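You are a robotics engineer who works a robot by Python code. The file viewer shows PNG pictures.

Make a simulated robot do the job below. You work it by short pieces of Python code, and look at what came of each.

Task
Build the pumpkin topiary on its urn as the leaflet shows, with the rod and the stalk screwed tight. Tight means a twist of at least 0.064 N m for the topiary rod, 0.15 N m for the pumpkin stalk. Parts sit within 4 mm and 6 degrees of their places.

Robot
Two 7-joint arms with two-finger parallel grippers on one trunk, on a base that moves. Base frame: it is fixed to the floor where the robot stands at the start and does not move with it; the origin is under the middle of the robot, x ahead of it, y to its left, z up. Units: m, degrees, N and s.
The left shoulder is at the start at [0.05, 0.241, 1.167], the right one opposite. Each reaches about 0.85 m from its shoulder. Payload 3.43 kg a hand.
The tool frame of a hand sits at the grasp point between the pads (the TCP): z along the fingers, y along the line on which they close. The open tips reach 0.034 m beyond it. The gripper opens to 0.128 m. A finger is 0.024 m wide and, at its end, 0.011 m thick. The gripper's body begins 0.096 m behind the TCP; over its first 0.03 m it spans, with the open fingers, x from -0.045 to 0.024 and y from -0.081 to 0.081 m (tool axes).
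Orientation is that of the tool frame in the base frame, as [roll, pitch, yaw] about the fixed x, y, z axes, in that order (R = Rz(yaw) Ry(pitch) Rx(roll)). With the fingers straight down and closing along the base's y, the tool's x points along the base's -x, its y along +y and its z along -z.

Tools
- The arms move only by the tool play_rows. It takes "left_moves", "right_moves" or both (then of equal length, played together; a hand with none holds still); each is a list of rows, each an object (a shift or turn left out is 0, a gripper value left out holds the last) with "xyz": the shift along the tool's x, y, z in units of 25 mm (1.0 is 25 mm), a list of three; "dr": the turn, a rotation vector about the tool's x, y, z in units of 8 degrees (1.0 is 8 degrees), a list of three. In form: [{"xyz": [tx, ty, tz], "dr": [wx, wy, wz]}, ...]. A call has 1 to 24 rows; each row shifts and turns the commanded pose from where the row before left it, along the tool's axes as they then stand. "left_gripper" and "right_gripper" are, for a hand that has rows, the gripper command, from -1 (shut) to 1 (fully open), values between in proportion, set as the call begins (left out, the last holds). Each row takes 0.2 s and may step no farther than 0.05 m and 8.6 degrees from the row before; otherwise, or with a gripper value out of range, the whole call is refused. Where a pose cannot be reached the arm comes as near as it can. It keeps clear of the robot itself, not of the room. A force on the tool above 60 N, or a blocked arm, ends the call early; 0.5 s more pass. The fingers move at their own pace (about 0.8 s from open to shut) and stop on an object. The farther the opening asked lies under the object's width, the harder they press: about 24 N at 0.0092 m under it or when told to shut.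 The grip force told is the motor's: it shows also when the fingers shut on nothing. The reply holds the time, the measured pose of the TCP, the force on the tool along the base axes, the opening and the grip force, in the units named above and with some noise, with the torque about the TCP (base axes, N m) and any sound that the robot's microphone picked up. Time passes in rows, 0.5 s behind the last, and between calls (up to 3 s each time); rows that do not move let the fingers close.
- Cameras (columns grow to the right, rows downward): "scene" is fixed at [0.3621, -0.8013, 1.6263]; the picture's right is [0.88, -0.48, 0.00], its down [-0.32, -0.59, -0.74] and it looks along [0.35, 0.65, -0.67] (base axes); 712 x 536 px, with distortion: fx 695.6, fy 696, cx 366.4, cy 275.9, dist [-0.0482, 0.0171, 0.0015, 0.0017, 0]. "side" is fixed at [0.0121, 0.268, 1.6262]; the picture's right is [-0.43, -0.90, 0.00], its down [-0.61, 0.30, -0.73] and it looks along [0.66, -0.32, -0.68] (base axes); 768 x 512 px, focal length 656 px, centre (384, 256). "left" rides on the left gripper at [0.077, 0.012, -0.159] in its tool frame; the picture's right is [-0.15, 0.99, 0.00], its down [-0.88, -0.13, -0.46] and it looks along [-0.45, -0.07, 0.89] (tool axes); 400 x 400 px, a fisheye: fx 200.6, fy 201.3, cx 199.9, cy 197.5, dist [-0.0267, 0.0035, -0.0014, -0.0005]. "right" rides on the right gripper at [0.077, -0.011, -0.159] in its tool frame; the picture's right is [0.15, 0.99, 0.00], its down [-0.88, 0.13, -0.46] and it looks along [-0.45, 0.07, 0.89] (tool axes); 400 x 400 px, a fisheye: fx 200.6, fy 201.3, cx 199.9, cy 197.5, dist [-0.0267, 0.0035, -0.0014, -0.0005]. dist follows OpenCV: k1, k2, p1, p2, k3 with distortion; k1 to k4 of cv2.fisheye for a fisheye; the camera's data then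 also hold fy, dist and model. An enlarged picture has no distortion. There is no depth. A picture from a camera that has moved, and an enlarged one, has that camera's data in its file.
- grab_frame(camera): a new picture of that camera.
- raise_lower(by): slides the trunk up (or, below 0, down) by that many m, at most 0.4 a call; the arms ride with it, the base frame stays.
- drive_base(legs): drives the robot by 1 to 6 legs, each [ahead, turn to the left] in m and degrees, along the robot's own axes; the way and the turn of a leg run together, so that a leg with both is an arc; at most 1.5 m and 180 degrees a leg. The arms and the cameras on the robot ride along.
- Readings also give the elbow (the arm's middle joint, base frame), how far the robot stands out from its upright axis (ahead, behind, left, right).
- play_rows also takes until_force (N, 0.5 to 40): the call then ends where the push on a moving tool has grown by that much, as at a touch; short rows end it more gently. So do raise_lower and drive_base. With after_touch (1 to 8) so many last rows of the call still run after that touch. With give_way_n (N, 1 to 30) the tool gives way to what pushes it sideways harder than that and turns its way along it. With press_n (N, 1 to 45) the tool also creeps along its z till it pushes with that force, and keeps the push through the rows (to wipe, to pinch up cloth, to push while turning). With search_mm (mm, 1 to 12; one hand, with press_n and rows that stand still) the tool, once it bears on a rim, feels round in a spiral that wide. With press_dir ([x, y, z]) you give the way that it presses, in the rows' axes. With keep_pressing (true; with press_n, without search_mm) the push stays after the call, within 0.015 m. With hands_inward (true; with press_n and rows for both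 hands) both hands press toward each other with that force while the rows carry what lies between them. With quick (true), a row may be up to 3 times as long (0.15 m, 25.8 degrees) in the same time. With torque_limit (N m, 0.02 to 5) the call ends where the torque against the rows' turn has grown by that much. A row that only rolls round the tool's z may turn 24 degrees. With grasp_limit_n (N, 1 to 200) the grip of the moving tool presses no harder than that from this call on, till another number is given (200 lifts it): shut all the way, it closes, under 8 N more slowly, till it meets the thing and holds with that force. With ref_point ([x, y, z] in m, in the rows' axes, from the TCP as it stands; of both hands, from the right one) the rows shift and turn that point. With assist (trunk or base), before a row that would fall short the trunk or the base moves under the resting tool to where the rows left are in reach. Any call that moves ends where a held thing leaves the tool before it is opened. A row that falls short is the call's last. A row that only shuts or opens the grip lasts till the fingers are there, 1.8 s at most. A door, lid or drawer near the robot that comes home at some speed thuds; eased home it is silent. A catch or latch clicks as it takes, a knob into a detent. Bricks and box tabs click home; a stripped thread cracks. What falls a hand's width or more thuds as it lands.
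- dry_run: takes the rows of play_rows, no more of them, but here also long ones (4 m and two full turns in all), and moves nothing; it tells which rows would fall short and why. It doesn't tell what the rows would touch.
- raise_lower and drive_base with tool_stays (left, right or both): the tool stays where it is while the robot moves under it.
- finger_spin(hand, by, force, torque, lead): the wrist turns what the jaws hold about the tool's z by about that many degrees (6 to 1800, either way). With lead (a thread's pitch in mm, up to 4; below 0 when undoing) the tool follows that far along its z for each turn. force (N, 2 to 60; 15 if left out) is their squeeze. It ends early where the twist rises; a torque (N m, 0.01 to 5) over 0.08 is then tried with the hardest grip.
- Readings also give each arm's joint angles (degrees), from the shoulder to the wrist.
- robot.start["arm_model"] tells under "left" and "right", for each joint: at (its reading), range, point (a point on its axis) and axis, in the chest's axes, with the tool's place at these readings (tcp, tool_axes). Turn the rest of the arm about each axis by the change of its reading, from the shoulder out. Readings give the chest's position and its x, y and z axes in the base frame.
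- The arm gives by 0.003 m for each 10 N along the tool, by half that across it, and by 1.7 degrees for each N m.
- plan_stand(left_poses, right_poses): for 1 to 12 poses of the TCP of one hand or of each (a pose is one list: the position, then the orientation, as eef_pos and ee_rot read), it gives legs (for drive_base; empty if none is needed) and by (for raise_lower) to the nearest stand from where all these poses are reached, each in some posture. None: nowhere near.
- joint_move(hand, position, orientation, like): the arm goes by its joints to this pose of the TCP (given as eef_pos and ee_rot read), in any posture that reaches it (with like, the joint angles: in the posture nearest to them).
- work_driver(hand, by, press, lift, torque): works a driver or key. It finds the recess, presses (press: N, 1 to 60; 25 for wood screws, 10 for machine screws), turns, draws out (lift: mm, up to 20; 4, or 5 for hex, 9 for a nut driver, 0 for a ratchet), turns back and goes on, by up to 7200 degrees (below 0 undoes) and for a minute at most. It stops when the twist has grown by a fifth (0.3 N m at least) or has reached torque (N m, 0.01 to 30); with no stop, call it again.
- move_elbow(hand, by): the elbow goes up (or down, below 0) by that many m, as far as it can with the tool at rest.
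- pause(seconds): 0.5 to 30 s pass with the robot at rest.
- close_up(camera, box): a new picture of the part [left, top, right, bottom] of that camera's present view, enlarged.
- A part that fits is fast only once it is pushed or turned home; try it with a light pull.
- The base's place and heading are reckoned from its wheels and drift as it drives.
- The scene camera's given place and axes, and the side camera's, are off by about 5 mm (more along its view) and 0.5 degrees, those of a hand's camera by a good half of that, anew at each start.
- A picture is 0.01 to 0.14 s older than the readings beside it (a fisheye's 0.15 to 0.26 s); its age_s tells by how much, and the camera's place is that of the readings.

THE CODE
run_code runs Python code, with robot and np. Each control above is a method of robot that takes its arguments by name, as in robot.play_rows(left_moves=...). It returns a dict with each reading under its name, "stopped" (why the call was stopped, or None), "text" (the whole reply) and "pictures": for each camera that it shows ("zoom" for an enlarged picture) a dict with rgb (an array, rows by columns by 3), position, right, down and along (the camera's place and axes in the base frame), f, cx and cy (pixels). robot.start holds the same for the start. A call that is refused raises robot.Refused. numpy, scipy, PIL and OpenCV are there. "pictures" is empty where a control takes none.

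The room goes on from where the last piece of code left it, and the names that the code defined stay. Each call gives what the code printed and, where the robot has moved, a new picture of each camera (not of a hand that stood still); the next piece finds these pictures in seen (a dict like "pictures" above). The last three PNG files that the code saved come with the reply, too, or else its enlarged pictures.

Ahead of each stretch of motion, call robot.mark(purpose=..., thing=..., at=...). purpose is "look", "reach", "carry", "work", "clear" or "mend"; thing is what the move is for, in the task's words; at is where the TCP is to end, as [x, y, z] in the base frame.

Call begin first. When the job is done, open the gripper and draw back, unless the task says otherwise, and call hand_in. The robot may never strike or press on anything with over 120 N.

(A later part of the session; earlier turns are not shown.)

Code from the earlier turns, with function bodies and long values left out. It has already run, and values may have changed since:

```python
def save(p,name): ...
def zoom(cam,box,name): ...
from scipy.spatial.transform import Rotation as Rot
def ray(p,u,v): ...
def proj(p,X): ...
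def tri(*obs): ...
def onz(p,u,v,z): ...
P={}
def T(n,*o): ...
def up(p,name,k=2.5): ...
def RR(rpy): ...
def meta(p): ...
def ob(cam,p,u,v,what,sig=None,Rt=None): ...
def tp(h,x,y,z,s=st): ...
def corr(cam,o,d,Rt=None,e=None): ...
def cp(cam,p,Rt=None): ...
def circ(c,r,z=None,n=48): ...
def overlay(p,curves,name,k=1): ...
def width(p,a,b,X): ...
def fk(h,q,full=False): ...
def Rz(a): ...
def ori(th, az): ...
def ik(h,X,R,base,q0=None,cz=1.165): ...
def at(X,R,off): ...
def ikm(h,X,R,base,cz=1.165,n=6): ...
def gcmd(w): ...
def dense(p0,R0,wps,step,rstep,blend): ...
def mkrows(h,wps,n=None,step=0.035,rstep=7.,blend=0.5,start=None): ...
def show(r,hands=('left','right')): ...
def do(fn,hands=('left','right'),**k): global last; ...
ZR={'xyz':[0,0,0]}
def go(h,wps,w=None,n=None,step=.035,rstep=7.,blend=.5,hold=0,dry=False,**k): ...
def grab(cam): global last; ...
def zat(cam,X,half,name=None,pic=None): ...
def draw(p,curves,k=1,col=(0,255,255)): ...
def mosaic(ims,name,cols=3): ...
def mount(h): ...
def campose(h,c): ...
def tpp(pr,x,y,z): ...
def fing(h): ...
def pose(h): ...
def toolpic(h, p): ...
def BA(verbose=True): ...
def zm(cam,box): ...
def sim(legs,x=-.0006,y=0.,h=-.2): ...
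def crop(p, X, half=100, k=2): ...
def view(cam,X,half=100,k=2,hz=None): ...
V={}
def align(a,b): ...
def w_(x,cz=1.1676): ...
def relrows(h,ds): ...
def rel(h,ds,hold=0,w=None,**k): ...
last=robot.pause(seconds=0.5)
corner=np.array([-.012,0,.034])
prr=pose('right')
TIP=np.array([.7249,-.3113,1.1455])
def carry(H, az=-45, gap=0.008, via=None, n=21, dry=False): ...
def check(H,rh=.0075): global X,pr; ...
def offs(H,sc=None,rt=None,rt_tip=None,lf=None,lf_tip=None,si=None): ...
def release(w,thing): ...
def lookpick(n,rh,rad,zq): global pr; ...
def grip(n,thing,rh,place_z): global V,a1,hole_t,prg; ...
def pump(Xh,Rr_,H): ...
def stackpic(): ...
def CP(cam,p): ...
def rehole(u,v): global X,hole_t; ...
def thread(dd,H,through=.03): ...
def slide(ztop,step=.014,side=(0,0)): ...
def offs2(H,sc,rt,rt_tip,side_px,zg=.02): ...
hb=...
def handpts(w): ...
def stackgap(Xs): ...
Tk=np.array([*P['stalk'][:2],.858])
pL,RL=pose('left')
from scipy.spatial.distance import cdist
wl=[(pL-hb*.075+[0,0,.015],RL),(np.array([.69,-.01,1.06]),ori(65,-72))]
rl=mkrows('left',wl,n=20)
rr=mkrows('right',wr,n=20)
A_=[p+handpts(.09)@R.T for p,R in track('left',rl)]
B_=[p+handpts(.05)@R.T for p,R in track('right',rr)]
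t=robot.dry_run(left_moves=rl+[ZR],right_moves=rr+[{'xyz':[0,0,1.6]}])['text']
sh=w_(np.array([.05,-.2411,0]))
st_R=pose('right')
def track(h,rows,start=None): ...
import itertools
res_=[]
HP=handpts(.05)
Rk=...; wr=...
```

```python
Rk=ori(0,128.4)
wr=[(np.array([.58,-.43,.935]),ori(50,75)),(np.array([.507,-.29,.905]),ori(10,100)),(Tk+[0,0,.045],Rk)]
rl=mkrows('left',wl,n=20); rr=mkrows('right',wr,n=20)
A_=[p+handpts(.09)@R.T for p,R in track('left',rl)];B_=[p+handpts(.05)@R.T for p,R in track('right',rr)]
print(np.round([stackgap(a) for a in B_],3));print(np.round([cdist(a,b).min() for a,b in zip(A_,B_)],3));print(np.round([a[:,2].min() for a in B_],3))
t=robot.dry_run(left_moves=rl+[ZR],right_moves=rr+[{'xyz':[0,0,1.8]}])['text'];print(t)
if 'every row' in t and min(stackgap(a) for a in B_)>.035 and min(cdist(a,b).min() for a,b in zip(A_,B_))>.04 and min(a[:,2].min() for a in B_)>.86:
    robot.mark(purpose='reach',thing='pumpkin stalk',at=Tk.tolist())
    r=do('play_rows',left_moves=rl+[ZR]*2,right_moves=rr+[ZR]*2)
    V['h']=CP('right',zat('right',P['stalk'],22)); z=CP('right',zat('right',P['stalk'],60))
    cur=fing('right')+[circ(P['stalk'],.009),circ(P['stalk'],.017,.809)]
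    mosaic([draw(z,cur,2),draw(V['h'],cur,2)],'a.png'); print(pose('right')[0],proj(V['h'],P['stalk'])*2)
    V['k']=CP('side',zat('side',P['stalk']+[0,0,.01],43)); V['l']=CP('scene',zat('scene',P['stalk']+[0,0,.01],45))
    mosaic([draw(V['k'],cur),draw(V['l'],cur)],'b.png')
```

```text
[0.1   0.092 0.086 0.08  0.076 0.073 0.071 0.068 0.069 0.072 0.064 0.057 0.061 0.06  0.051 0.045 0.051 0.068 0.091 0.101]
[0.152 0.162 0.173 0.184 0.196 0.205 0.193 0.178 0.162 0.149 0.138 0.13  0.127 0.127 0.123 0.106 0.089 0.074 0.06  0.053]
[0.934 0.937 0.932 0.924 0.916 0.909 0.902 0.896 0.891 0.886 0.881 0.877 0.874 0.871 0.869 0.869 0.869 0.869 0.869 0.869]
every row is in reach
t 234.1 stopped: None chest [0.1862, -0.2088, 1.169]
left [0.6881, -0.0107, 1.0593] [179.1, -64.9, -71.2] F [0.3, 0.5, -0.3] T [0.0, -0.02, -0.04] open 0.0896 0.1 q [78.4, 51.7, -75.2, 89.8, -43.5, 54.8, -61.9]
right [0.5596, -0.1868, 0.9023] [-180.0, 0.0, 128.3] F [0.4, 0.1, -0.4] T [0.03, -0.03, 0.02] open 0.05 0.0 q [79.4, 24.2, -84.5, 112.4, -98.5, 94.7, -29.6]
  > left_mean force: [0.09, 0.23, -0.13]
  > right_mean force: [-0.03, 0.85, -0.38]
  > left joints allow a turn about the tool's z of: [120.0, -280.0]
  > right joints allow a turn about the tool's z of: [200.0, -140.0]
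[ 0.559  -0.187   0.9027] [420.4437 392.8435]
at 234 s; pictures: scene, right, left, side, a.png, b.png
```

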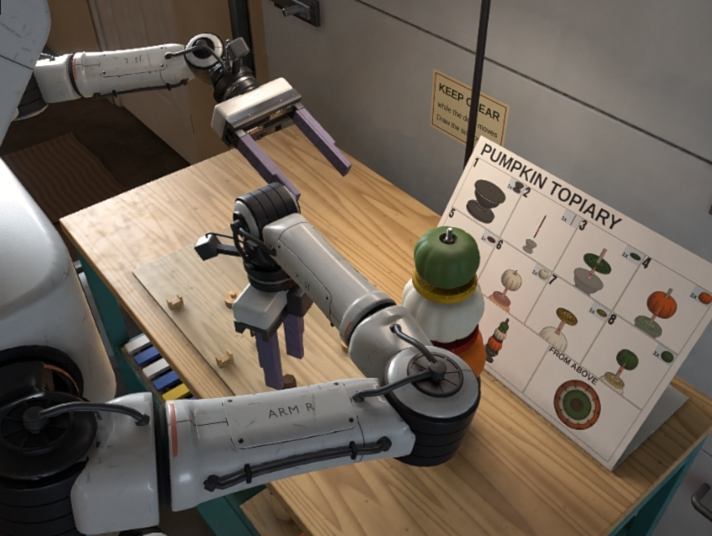

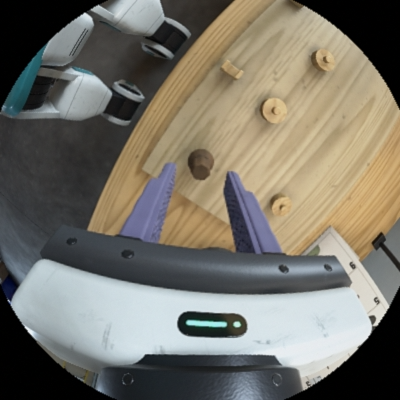

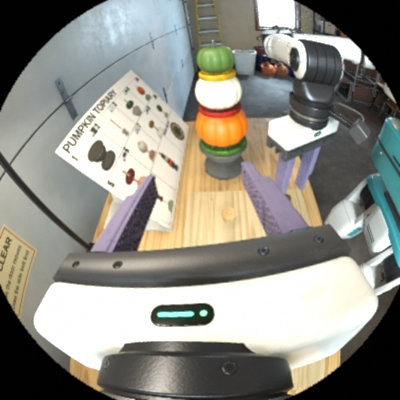

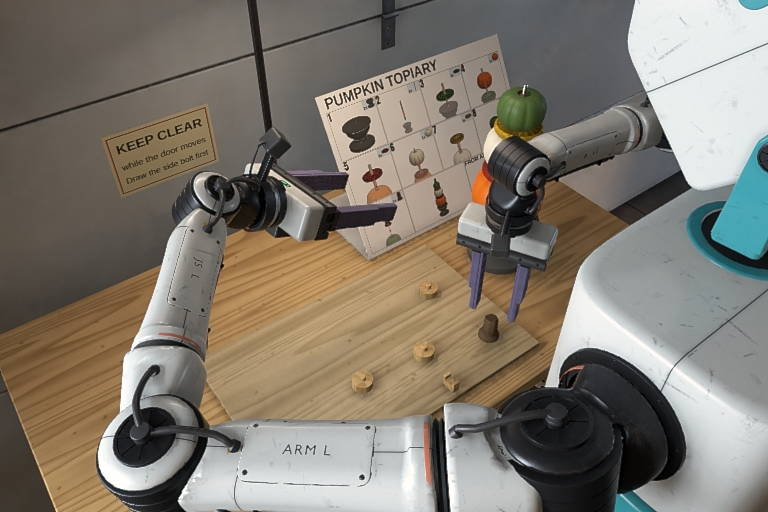

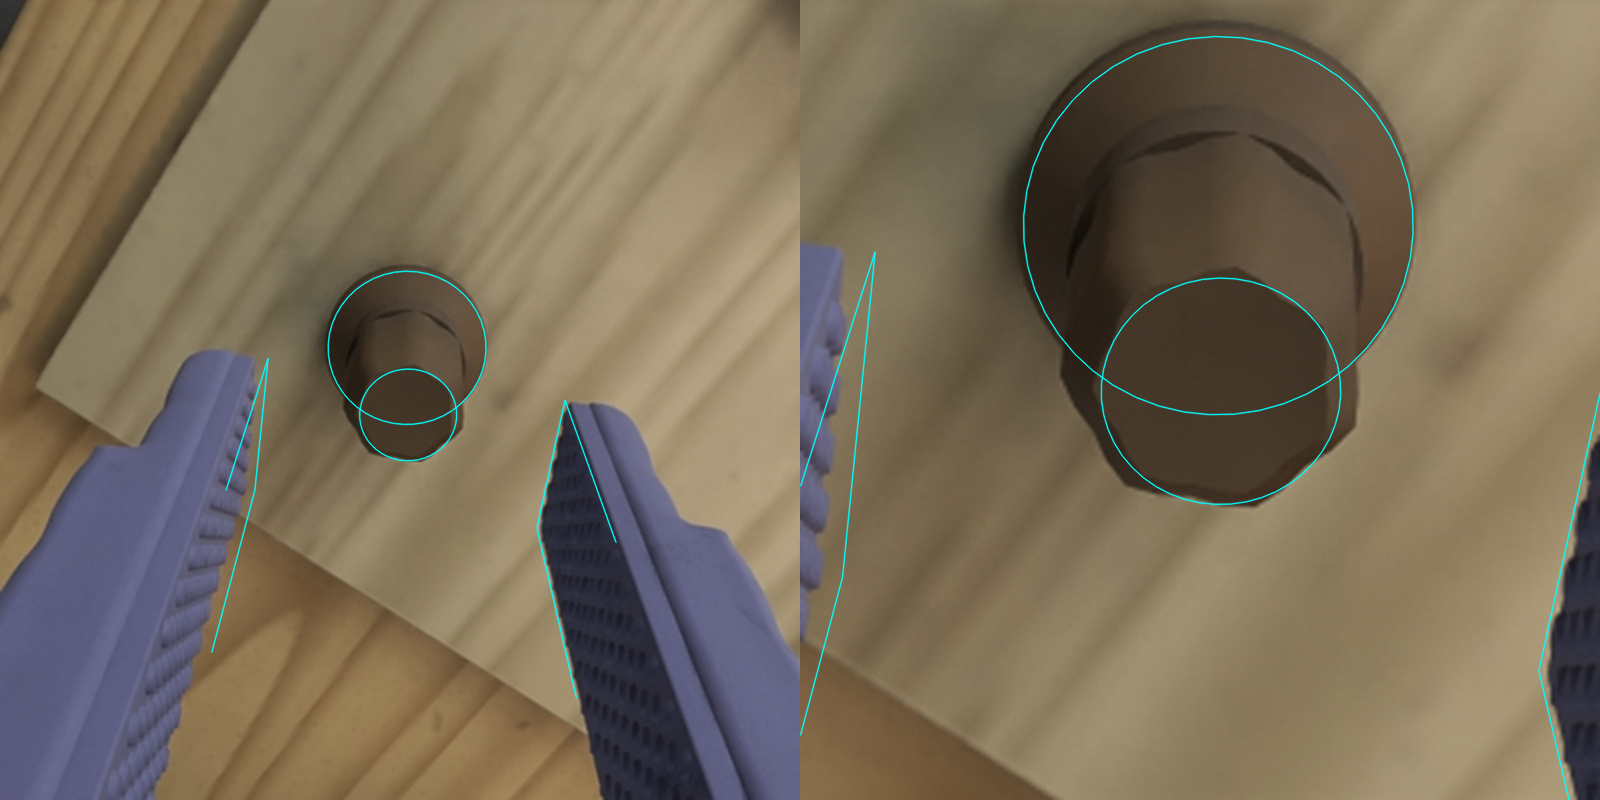

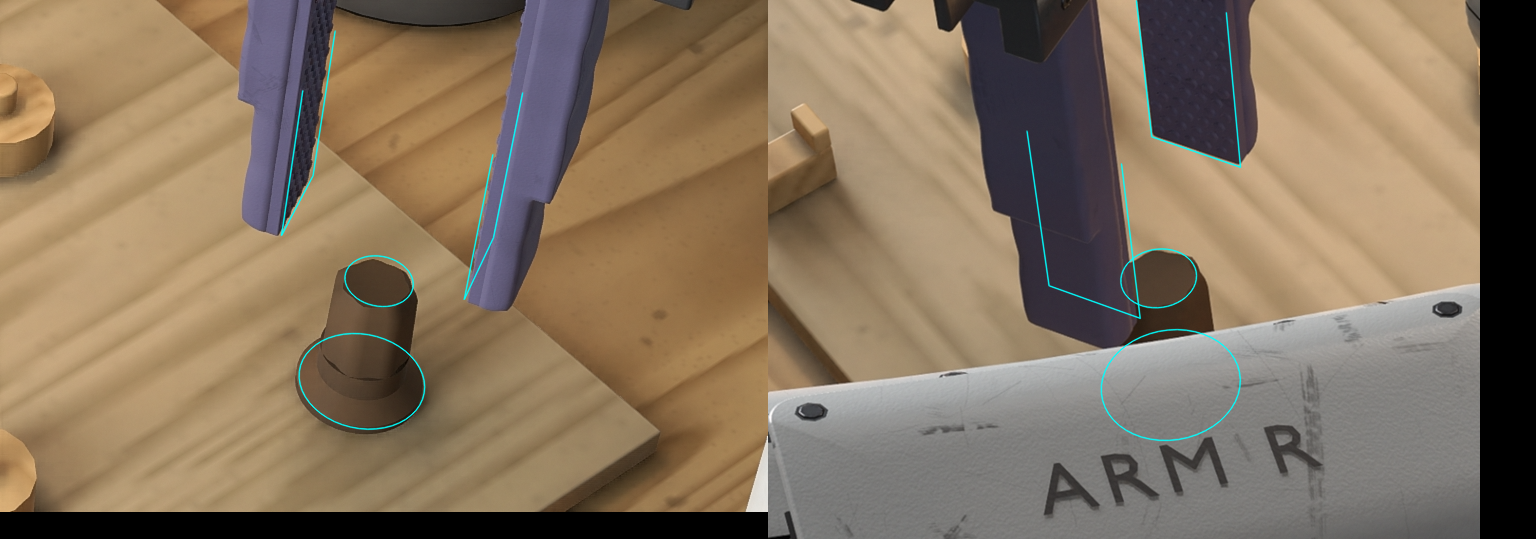

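```python
r=rel('right',[[.001,-.0002,-.009],[0,0,-.014],[0,0,-.014],[0,0,-.008]],w=.04)
r=do('play_rows',('right',),right_moves=[ZR,ZR],right_gripper=-1)
prk=pose('right'); print(prk[0])
RB=[150,125,250,225]; k0=zm('right',RB)
if .018<last['right_opening']<.027:
    robot.mark(purpose='carry',thing='pumpkin stalk',at=[.725,-.3113,1.187])
    r=do('raise_lower',by=.055)
    pR,RRr=pose('right')
    base_t=np.array([0,0,prk[0][2]-.808]); print(base_t)
    Th=TIP+[0,0,.008+base_t[2]]
    wr=[(np.array([.585,-.21,1.15]),Rk),(np.array([.65,-.256,Th[2]+.015]),Rk),(Th+[0,0,.015],Rk),(Th,Rk)]
    rr=mkrows('right',wr,n=16,blend=.4)
    HP=np.vstack([handpts(.022),circ(base_t,.018,n=9)])
    B_=[p+HP@R.T for p,R in track('right',rr)]; pL,RL=pose('left'); A0=pL+handpts(.09)@RL.T
    print(np.round([stackgap(a) for a in B_],3));print(np.round([cdist(A0,b).min() for b in B_],3))
    t=robot.dry_run(right_moves=rr)['text'];print(t)
    k1=zm('right',RB); mosaic([draw(k0,[],2),draw(CP('right',k1),[circ(tpp((pR,RRr),*base_t),.017),circ(tpp((pR,RRr),0,0,base_t[2]-.0415),.009)],2)],'a.png')
```

```text
t 235.3 stopped: None chest [0.1863, -0.2087, 1.169]
right [0.5607, -0.1866, 0.8585] [-180.0, 0.0, 128.3] F [-0.6, -1.0, 0.5] T [0.03, 0.02, 0.0] open 0.0397 0.1 q [75.2, 24.4, -88.3, 110.9, -104.1, 90.7, -30.9]
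  > right joints allow a turn about the tool's z of: [210.0, -140.0]
t 236.5 stopped: None chest [0.1863, -0.2087, 1.169]
right [0.5606, -0.1866, 0.8585] [-180.0, 0.0, 128.3] F [-0.9, 0.0, 0.1] T [-0.01, 0.0, 0.02] open 0.0228 24.1 q [75.2, 24.4, -88.3, 110.9, -104.1, 90.7, -30.8]
  > left_mean force: [-0.37, -0.18, -0.03]
  > right_mean force: [-0.06, 0.24, -0.07]
  > right joints allow a turn about the tool's z of: [210.0, -140.0]
[ 0.5603 -0.1874  0.8578]
t 237.8 stopped: None chest [0.1871, -0.2094, 1.2228]
left [0.6869, -0.0097, 1.1149] [179.0, -64.8, -71.0] F [0.8, -0.1, -0.8] T [0.0, 0.03, 0.01] open 0.0896 0.1 q [79.6, 51.8, -76.7, 89.9, -42.6, 54.3, -62.2]
right [0.561, -0.1882, 0.9126] [-179.9, 0.0, 128.3] F [0.3, -0.1, 0.1] T [0.01, -0.01, -0.03] open 0.0228 23.6 q [76.1, 24.4, -89.1, 110.9, -103.6, 90.0, -30.7]
[0.     0.     0.0498]
[0.101 0.097 0.105 0.101 0.119 0.115 0.115 0.118 0.104 0.094 0.093 0.071 0.045 0.024 0.019 0.015]
[0.064 0.055 0.058 0.058 0.066 0.084 0.108 0.127 0.132 0.145 0.163 0.184 0.205 0.228 0.246 0.249]
every row is in reach
at 238 s; pictures: scene, right, left, side, a.png
```

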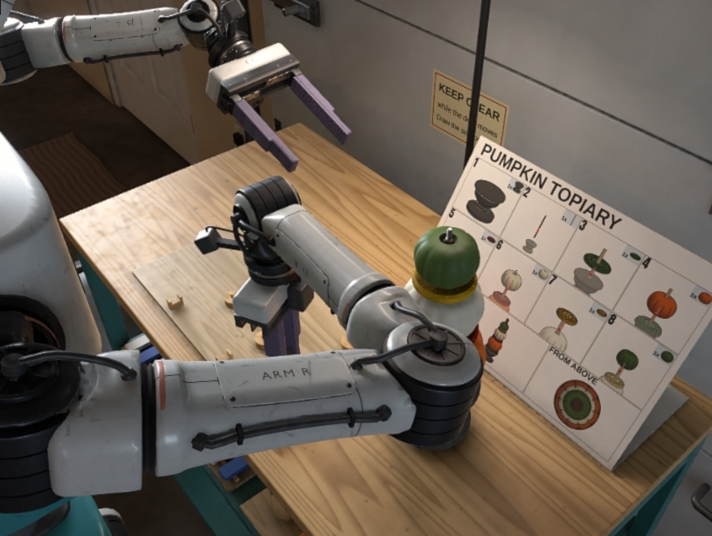

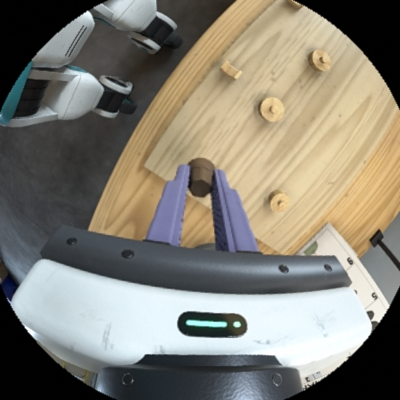

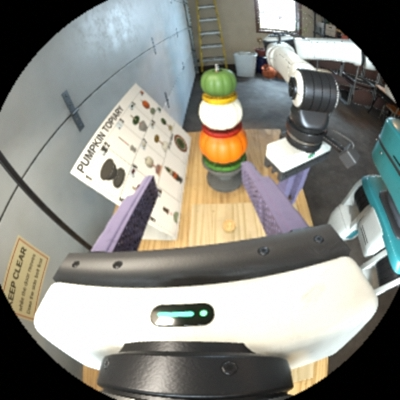

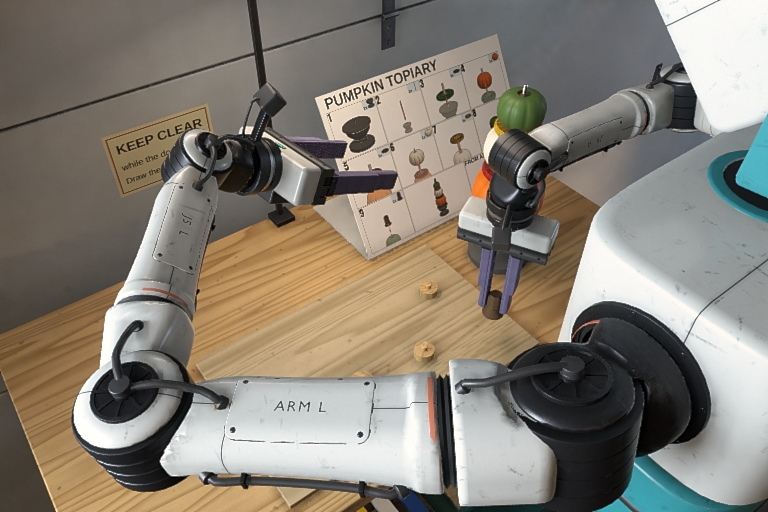

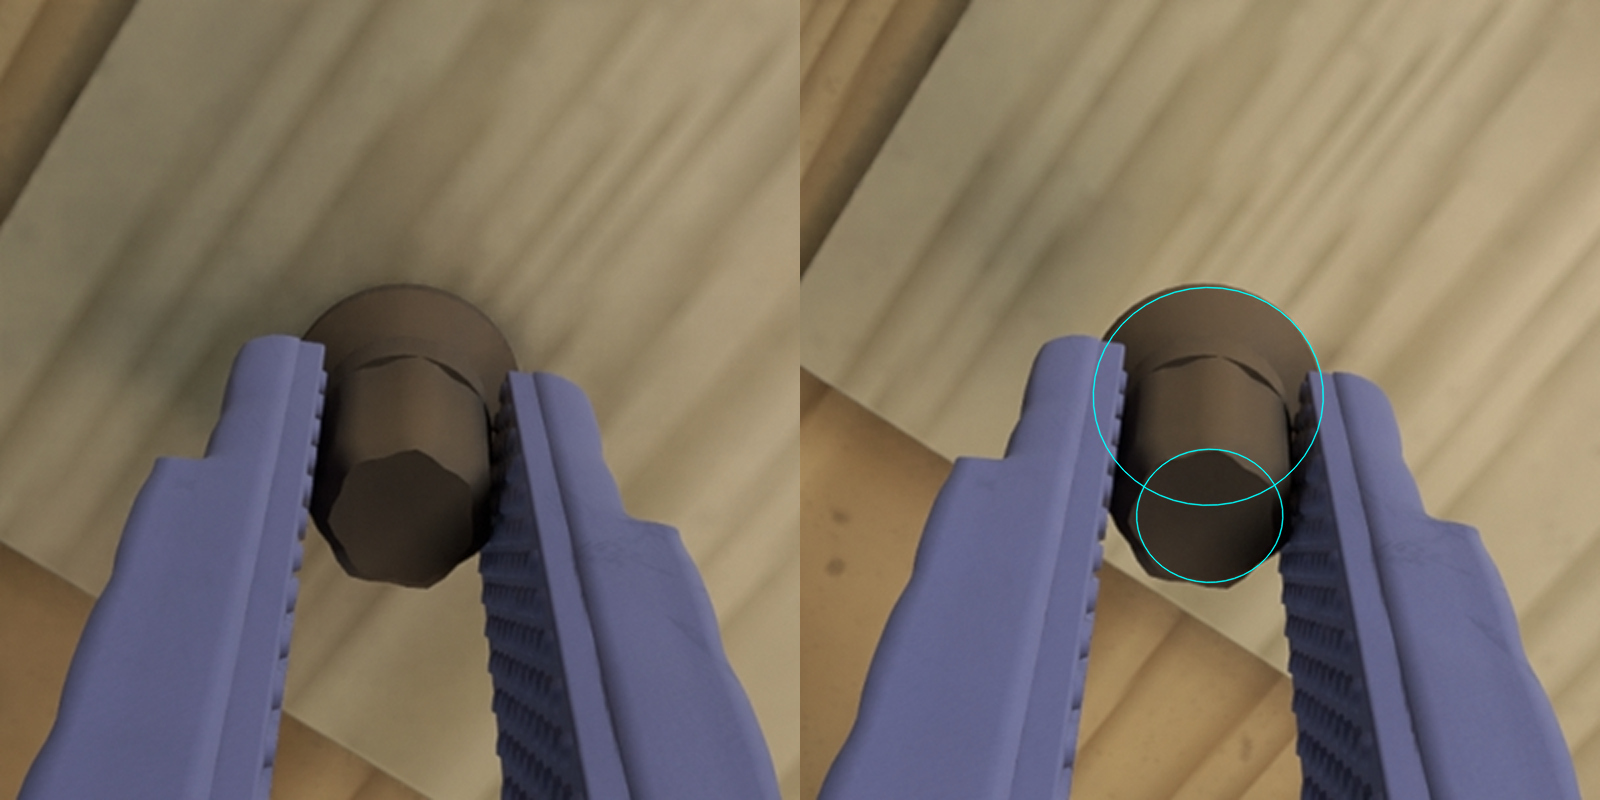

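```python
r=do('play_rows',right_moves=rr+[ZR]*2)
def stalkcheck():
    global prr,Bs
    prr=pose('right'); Bs=tpp(prr,*base_t); print('base-tip',Bs-TIP)
    ims=[]
    for n,cam in[('a','side'),('b','left'),('c','scene')]:
        V[n]=CP(cam,view(cam,TIP+[0,0,.005],125,2) if cam!='left' else view(cam,TIP+[0,0,.005],125,2,22)); q=V[n]; print(n,proj(q,Bs),proj(q,TIP))
        ims.append(draw(q,[circ(Bs,.017),Bs,TIP]))
    V['d']=CP('right',zm('right',[150,115,250,215])); ims.append(draw(V['d'],[circ(Bs,.017),TIP,circ(TIP,.0104,1.1315)],1.25))
    mosaic(ims,'a.png',2)
stalkcheck()
```

```text
t 241.4 stopped: None chest [0.1878, -0.2084, 1.2221]
left [0.6873, -0.0093, 1.1138] [179.1, -64.8, -71.1] F [-0.6, 0.4, 0.2] T [0.02, 0.0, -0.03] open 0.0896 0.1 q [79.7, 51.9, -76.6, 89.9, -42.6, 54.3, -62.1]
right [0.7248, -0.3112, 1.2035] [-180.0, 0.1, 128.3] F [0.4, -0.7, 0.0] T [-0.03, 0.0, -0.02] open 0.0228 24.1 q [119.2, 32.9, -96.2, 75.3, -68.6, 105.5, -73.1]
  > left_mean force: [0.01, -0.37, -0.18]
  > right_mean force: [0.37, -0.18, -0.33]
  > right joints allow a turn about the tool's z of: [260.0, -100.0]
base-tip [ 0.0002 -0.0003  0.0083]
a [260.3024 226.1885] [249.562  287.4513]
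b [241.1105 216.6241] [244.6061 279.2193]
c [347.4302 172.5597] [336.0661 245.8649]
at 241 s; pictures: scene, right, side, a.png
```

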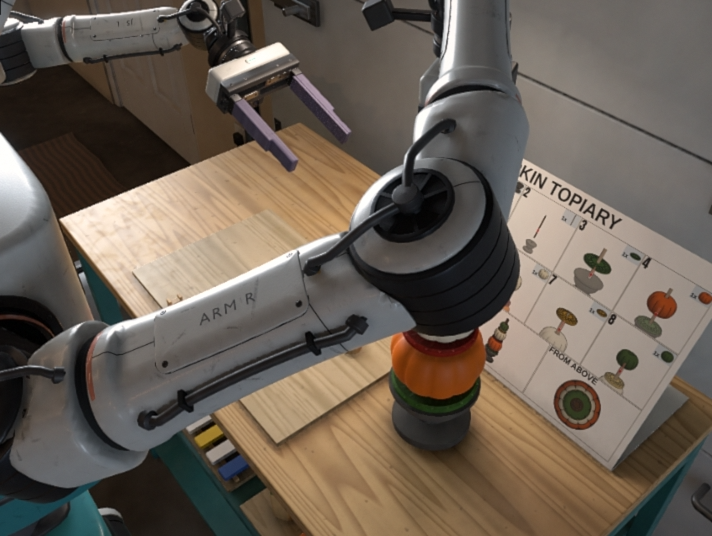

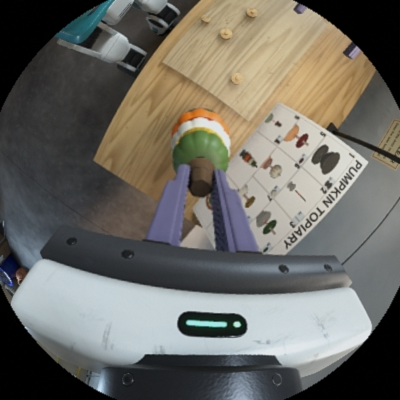

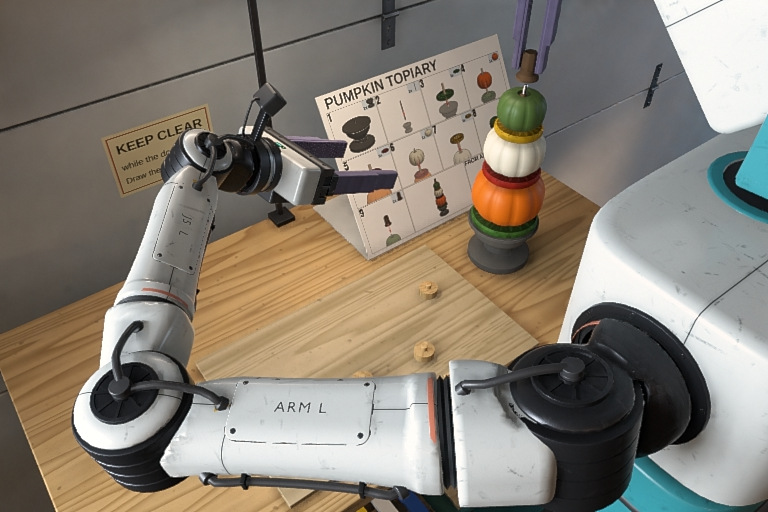

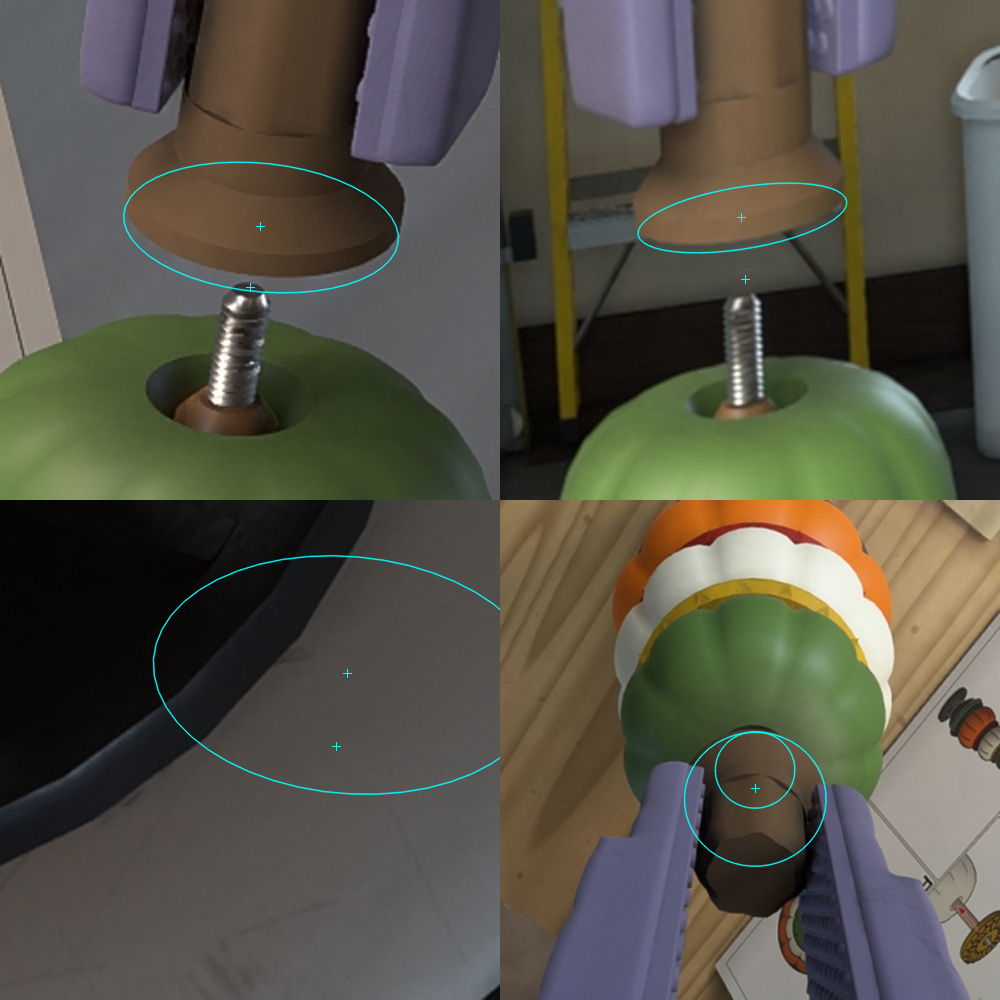

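```python
b_,e=tri((V['a'],264,210),(V['b'],238,210)); t_,e2=tri((V['a'],248,288),(V['b'],242,296)); dd=b_-t_; print(dd,e,e2)
Rf=ori(65,-50); hf=Rz(-50)[:,0]
Cf=np.array([*TIP[:2],.817])-hf*.015; Tf=Cf-Rf@corner
wl=[(Tf-hf*.09+[0,0,.06],Rf),(Tf-hf*.035+[0,0,.014],Rf),(Tf+[0,0,.007],Rf)]
rl=mkrows('left',wl,n=15,blend=.4)
def handpts(w,n=24):
    g=[[x,y,z] for x in(-.045,-.01,.024) for y in np.linspace(-.095,.095,9) for z in(-.096,-.14)]
    g+=[[x,s*(w/2+y),z] for x in(-.012,.012) for s in(-1,1) for y in(0,.017) for z in np.linspace(-.09,.034,n)]
    g+=[[x,y,z] for x in(.06,.11) for y in(-.03,.03) for z in(-.15,-.2)]+[[.05*np.cos(a),.05*np.sin(a),z] for a in np.linspace(0,6,8) for z in(-.17,-.22,-.28)]
    return np.array(g)
A_=[p+handpts(.08)@R.T for p,R in track('left',rl)]
print(np.round([stackgap(a) for a in A_],3),np.round([a[:54,2].min() for a in A_],3),[round(float(cdist(a,[[.6856,-.1426,.83]]).min()),3) for a in A_])
print(robot.dry_run(left_moves=rl)['text'])
```

```text
[-0.     -0.0004  0.0111] [0.0005, 0.0005] [0.0008, 0.0008]
[0.215 0.196 0.169 0.147 0.13  0.112 0.088 0.071 0.058 0.047 0.035 0.018 0.011 0.003 0.   ] [1.103 1.082 1.061 1.041 1.021 1.    0.98  0.96  0.939 0.919 0.899 0.88  0.863 0.852 0.849] [0.264, 0.239, 0.214, 0.192, 0.171, 0.149, 0.126, 0.106, 0.09, 0.076, 0.066, 0.059, 0.047, 0.025, 0.022]
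every row is in reach
at 241 s; pictures: scene, side
```

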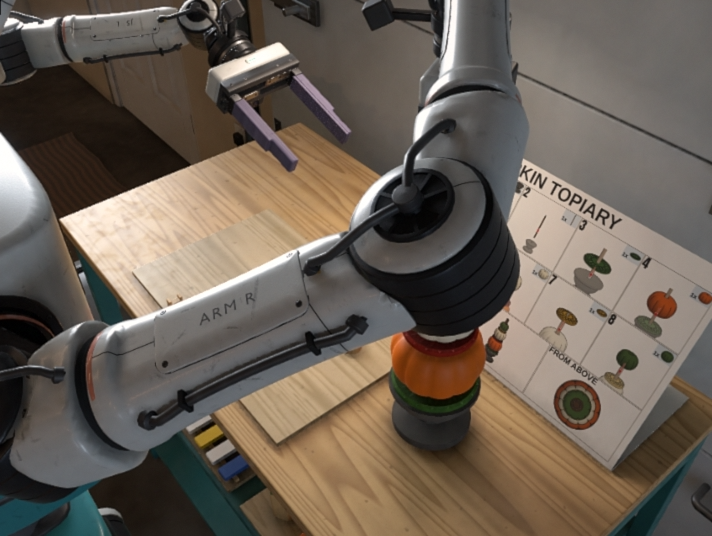

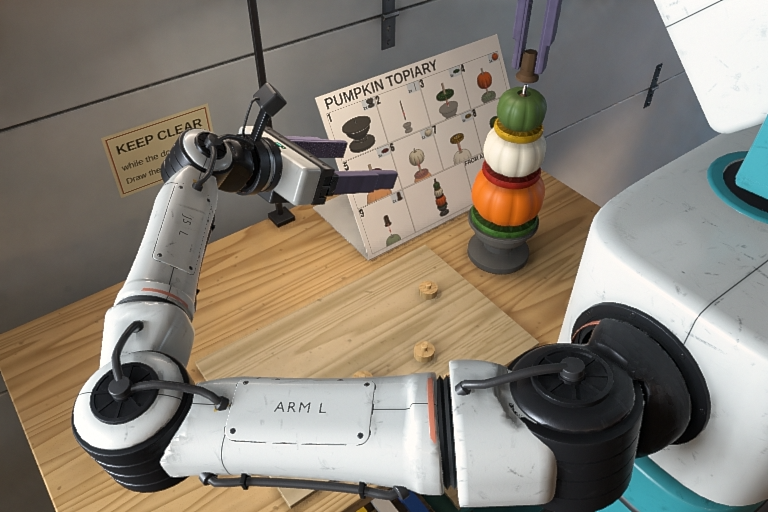

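```python
r=rel('right',[[0,.0002,-.004],[0,0,-.004]]+[[0,0,-.0012]]*16,until_force=2.5)
r=do('pause',('right',),seconds=0.5)
stalkcheck()
Rf=ori(69,-42); hf=Rz(-42)[:,0]
Cf=np.array([*TIP[:2],.816])-hf*.017; Tf=Cf-Rf@corner
wl=[(Tf-hf*.09+[0,0,.06],Rf),(Tf-hf*.035+[0,0,.014],Rf),(Tf+[0,0,.007],Rf)]
rl=mkrows('left',wl,n=15,blend=.4)
A_=[p+handpts(.0896)@R.T for p,R in track('left',rl)]
print(np.round([stackgap(a) for a in A_],3),np.round([a[:54,2].min() for a in A_],3),[round(float(cdist(a,[[.6856,-.1426,.83]]).min()),3) for a in A_])
```

```text
t 244.8 stopped: stopped in row 15 (right hand): the force on the tool changed by as much as was asked; the commanded pose now lies on the row's line, as far along as the tool got chest [0.1878, -0.2085, 1.2221]
right [0.7255, -0.3122, 1.1823] [-179.9, 0.0, 128.3] F [0.2, -0.1, -0.1] T [0.0, 0.02, -0.04] open 0.0228 23.7 q [117.3, 34.1, -96.6, 78.1, -69.6, 103.3, -72.0]
  > right joints allow a turn about the tool's z of: [260.0, -100.0]
  > stopped in row 15 (right hand): the force on the tool changed by as much as was asked; the commanded pose now lies on the row's line, as far along as the tool got
t 245.4 stopped: None chest [0.1878, -0.2086, 1.2221]
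right [0.7255, -0.3122, 1.1823] [-179.9, 0.0, 128.3] F [-0.7, -0.7, -0.2] T [-0.02, 0.02, 0.0] open 0.0228 23.7 q [117.3, 34.1, -96.6, 78.1, -69.6, 103.3, -72.0]
  > left_mean force: [-0.19, 0.48, 0.17]
  > right_mean force: [-0.08, -0.08, 0.69]
base-tip [ 0.0004 -0.0009 -0.0131]
a [237.9715 378.7714] [249.562  287.4513]
b [244.0812 369.9704] [241.2569 277.9652]
c [332.5443 365.5667] [336.0661 245.8649]
[0.214 0.194 0.167 0.145 0.127 0.11  0.086 0.07  0.058 0.05  0.041 0.025 0.017 0.01  0.007] [1.103 1.082 1.06  1.039 1.018 0.996 0.975 0.954 0.932 0.911 0.89  0.871 0.853 0.842 0.839] [0.264, 0.239, 0.215, 0.193, 0.174, 0.15, 0.127, 0.107, 0.088, 0.074, 0.066, 0.059, 0.052, 0.027, 0.013]
at 245 s; pictures: scene, right, side, a.png
```

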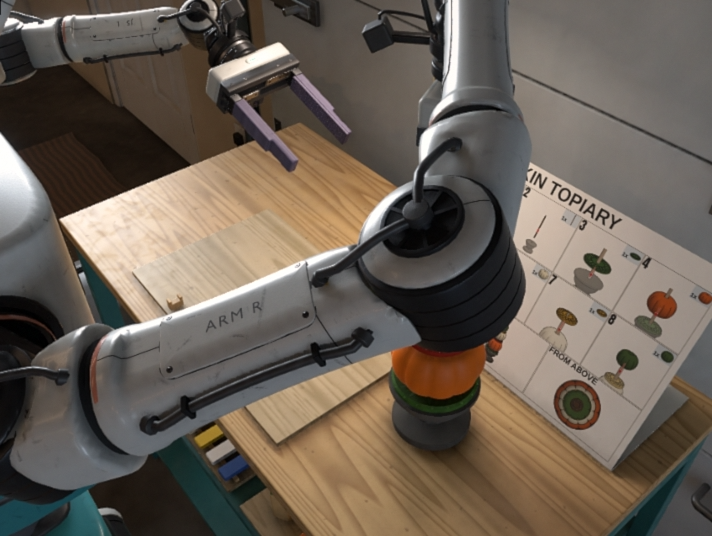

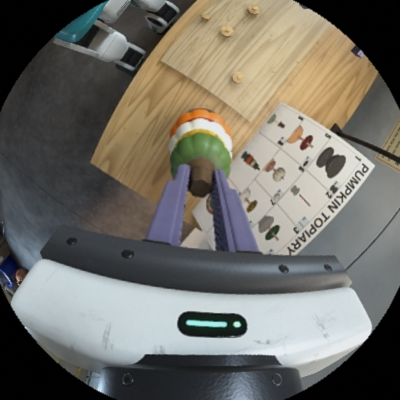

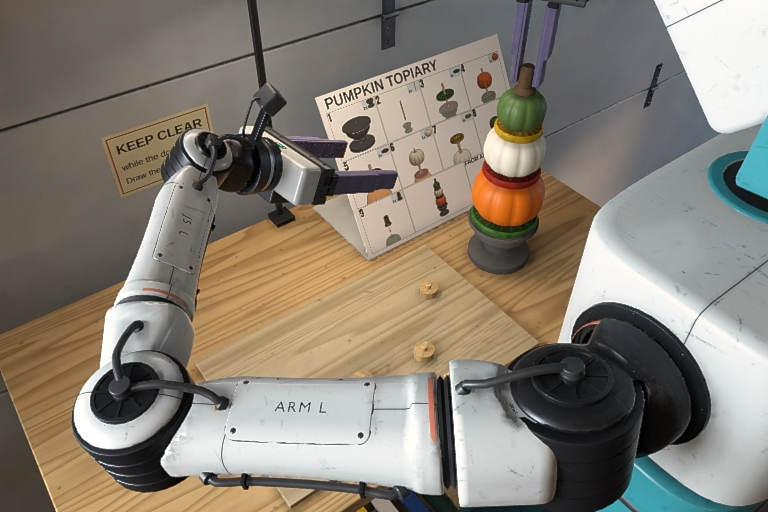

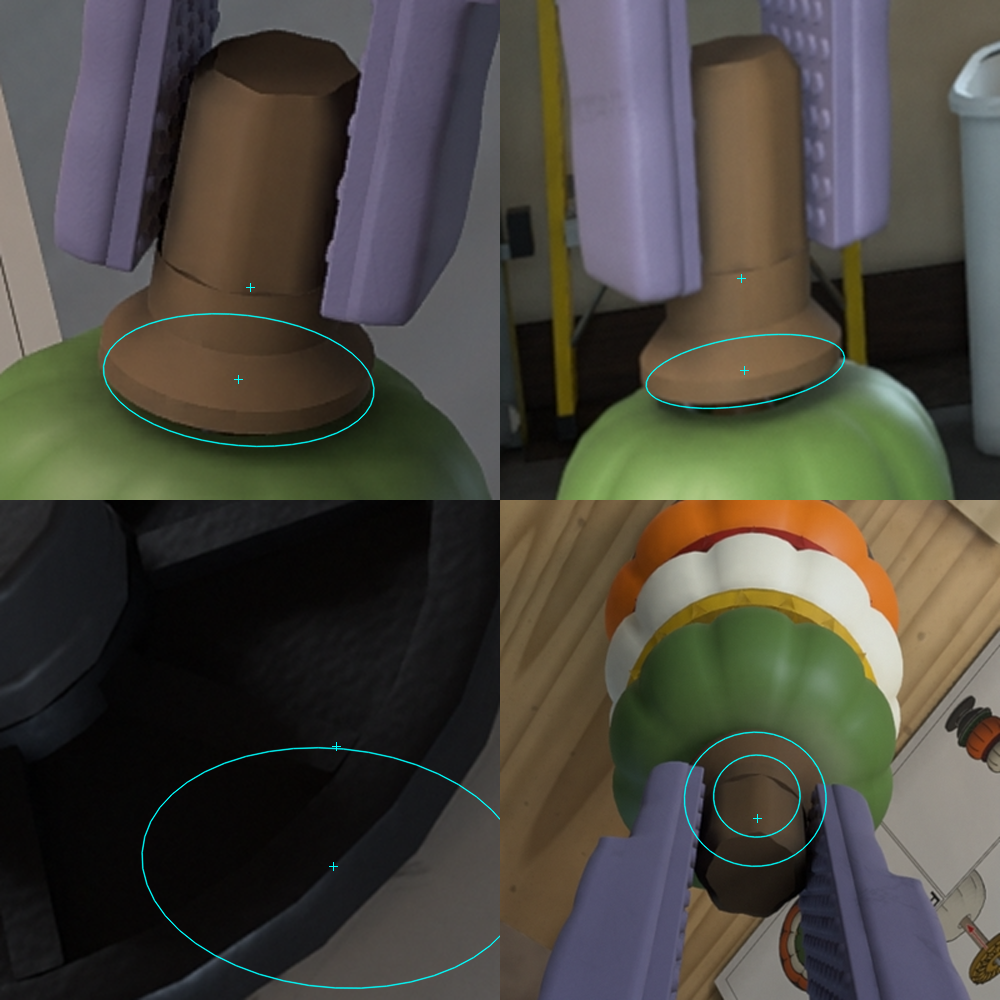

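```python
Va0=V['a']
Rf=ori(68,-35); hf=Rz(-35)[:,0]
Cf=np.array([*TIP[:2],.816])-hf*.017; Tf=Cf-Rf@corner
wl=[(Tf-hf*.09+[0,0,.06],Rf),(Tf-hf*.04+[0,0,.016],Rf)]
rl=mkrows('left',wl+[(Tf,Rf)],n=15,blend=.4)
A_=[p+handpts(.0896)@R.T for p,R in track('left',rl)]
print(np.round([stackgap(a) for a in A_],3),np.round([a[:54,2].min() for a in A_],3),[round(float(cdist(a,[[.6856,-.1426,.83]]).min()),3) for a in A_])
t=robot.dry_run(left_moves=rl)['text'];print(t)
if 'every row' in t:
    robot.mark(purpose='reach',thing='urn',at=Tf.tolist())
    r=go('left',wl,step=.03,blend=.4)
    r=go('left',[(Tf+[0,0,.006],Rf)],step=.012,until_force=3.5)
    if r['stopped'] is None:
        robot.mark(purpose='work',thing='urn',at=Tf.tolist())
        RL=pose('left')[1]
        r=do('play_rows',left_moves=[ZR]*7,press_n=8,press_dir=(RL.T@np.array([0,0,-1.])).tolist(),keep_pressing=True)
    print(tpp(pose('left'),*corner))
    mosaic([draw(zm('left',[110,110,290,260]),[],1.4),zm('scene',[350,335,500,465])['rgb']],'a.png')
```

```text
[0.213 0.192 0.163 0.14  0.122 0.105 0.081 0.065 0.054 0.048 0.041 0.025 0.018 0.015 0.002] [1.103 1.082 1.061 1.04  1.019 0.998 0.977 0.956 0.935 0.914 0.893 0.873 0.854 0.84  0.834] [0.264, 0.239, 0.215, 0.194, 0.173, 0.149, 0.126, 0.107, 0.088, 0.077, 0.072, 0.067, 0.062, 0.043, 0.03]
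every row is in reach
t 249.6 stopped: None chest [0.1878, -0.2086, 1.2221]
left [0.6559, -0.2638, 0.8539] [-179.4, -68.2, -35.6] F [0.4, 0.1, 0.0] T [0.01, 0.03, -0.01] open 0.0896 0.0 q [61.0, 11.6, -113.0, 95.9, -24.6, -46.8, -79.5]
  > left joints allow a turn about the tool's z of: [130.0, -180.0]
t 251.6 stopped: None chest [0.1878, -0.2086, 1.2221]
left [0.6891, -0.2866, 0.8461] [179.4, -67.9, -34.1] F [0.3, -0.5, 0.1] T [0.01, 0.04, -0.04] open 0.0896 0.0 q [60.8, 6.0, -111.3, 85.7, -22.6, -41.8, -78.6]
  > left joints allow a turn about the tool's z of: [130.0, -170.0]
t 253.2 stopped: None chest [0.1869, -0.2085, 1.2224]
left [0.6895, -0.2869, 0.8415] [-180.0, -68.6, -34.8] F [-1.0, 1.4, 8.5] T [-0.09, -0.22, 0.01] open 0.0903 1.3 q [59.3, 5.7, -111.1, 84.1, -25.2, -41.2, -77.5]
right [0.7252, -0.3121, 1.1824] [-180.0, 0.1, 128.3] F [0.4, -2.1, -0.9] T [-0.05, -0.01, -0.03] open 0.0227 24.2 q [117.5, 34.1, -97.0, 78.1, -69.4, 103.0, -72.0]
  > left_mean force: [-0.58, 0.63, 5.27]
  > left_still pressing with: 8
  > right_mean force: [0.6, -0.77, -0.36]
  > left joints allow a turn about the tool's z of: [130.0, -170.0]
[ 0.7121 -0.3024  0.818 ]
at 253 s; pictures: scene, left, side, a.png
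```

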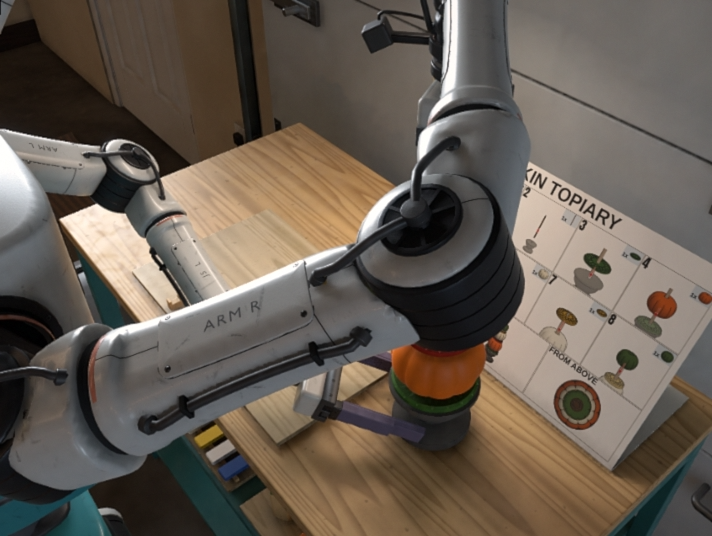

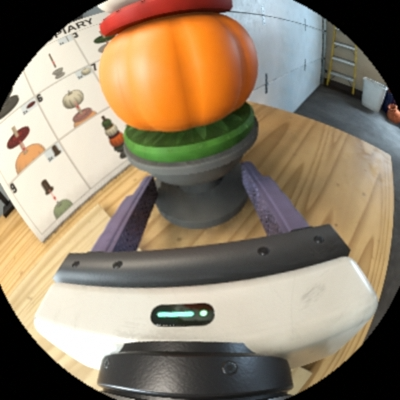

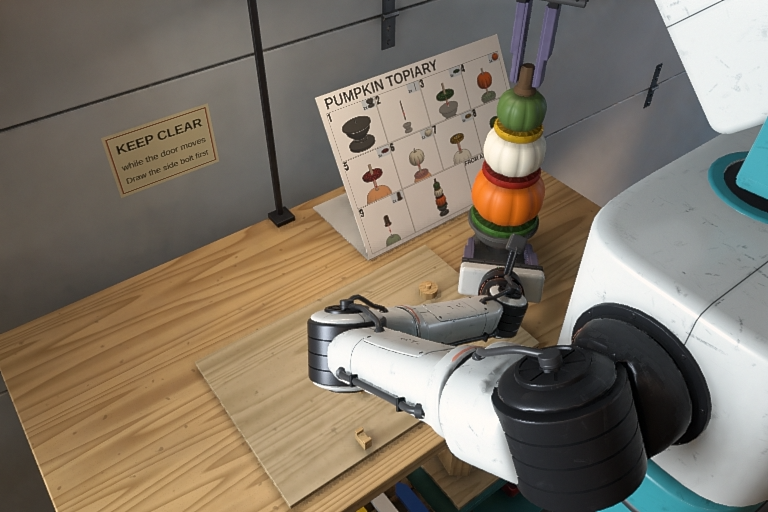

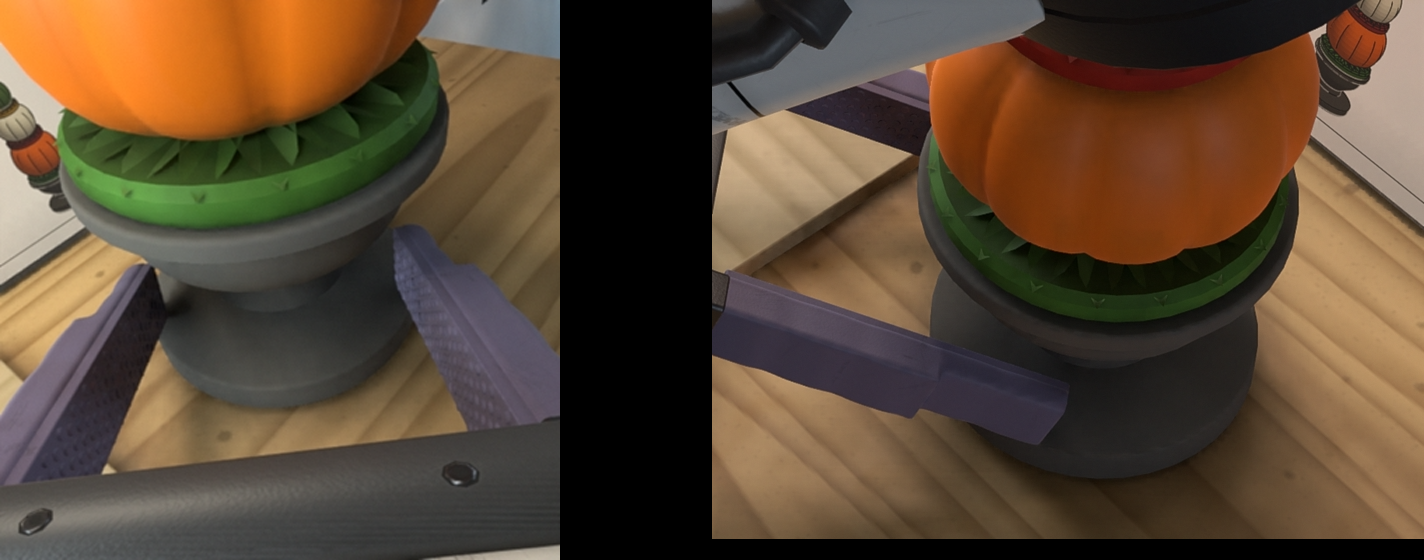

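```python
robot.mark(purpose='work',thing='pumpkin stalk',at=[.7252,-.3118,1.179])
r=do('finger_spin',hand='right',by=1800,force=18,torque=0.21,lead=1.0)
V['a']=CP('side',view('side',TIP+[0,0,.005],125,2))
mosaic([Va0['rgb'],V['a']['rgb']],'a.png')
```

```text
t 313.5 stopped: it turns too hard, or the strokes slip, at about 0.20 N m chest [0.1868, -0.2084, 1.2224]
left [0.6894, -0.2869, 0.8415] [179.9, -68.6, -34.8] F [-0.5, 1.3, 8.1] T [-0.08, -0.22, 0.02] open 0.0903 1.4 q [59.3, 5.7, -111.1, 84.1, -25.2, -41.2, -77.5]
right [0.7252, -0.3126, 1.1798] [-179.9, -1.0, -50.0] F [-0.9, 0.1, -0.1] T [-0.02, 0.01, 0.01] open 0.0353 0.0 q [102.6, 33.3, -73.4, 79.3, -84.3, 115.1, 109.8]
  > left_mean force: [-0.71, 0.62, 7.94]
  > left_still pressing with: 8
  > right_mean force: [0.13, 0.08, -0.4]
  > fingers rolled: 1426.0
  > strokes: 10
at 313 s; pictures: scene, right, side, a.png
```

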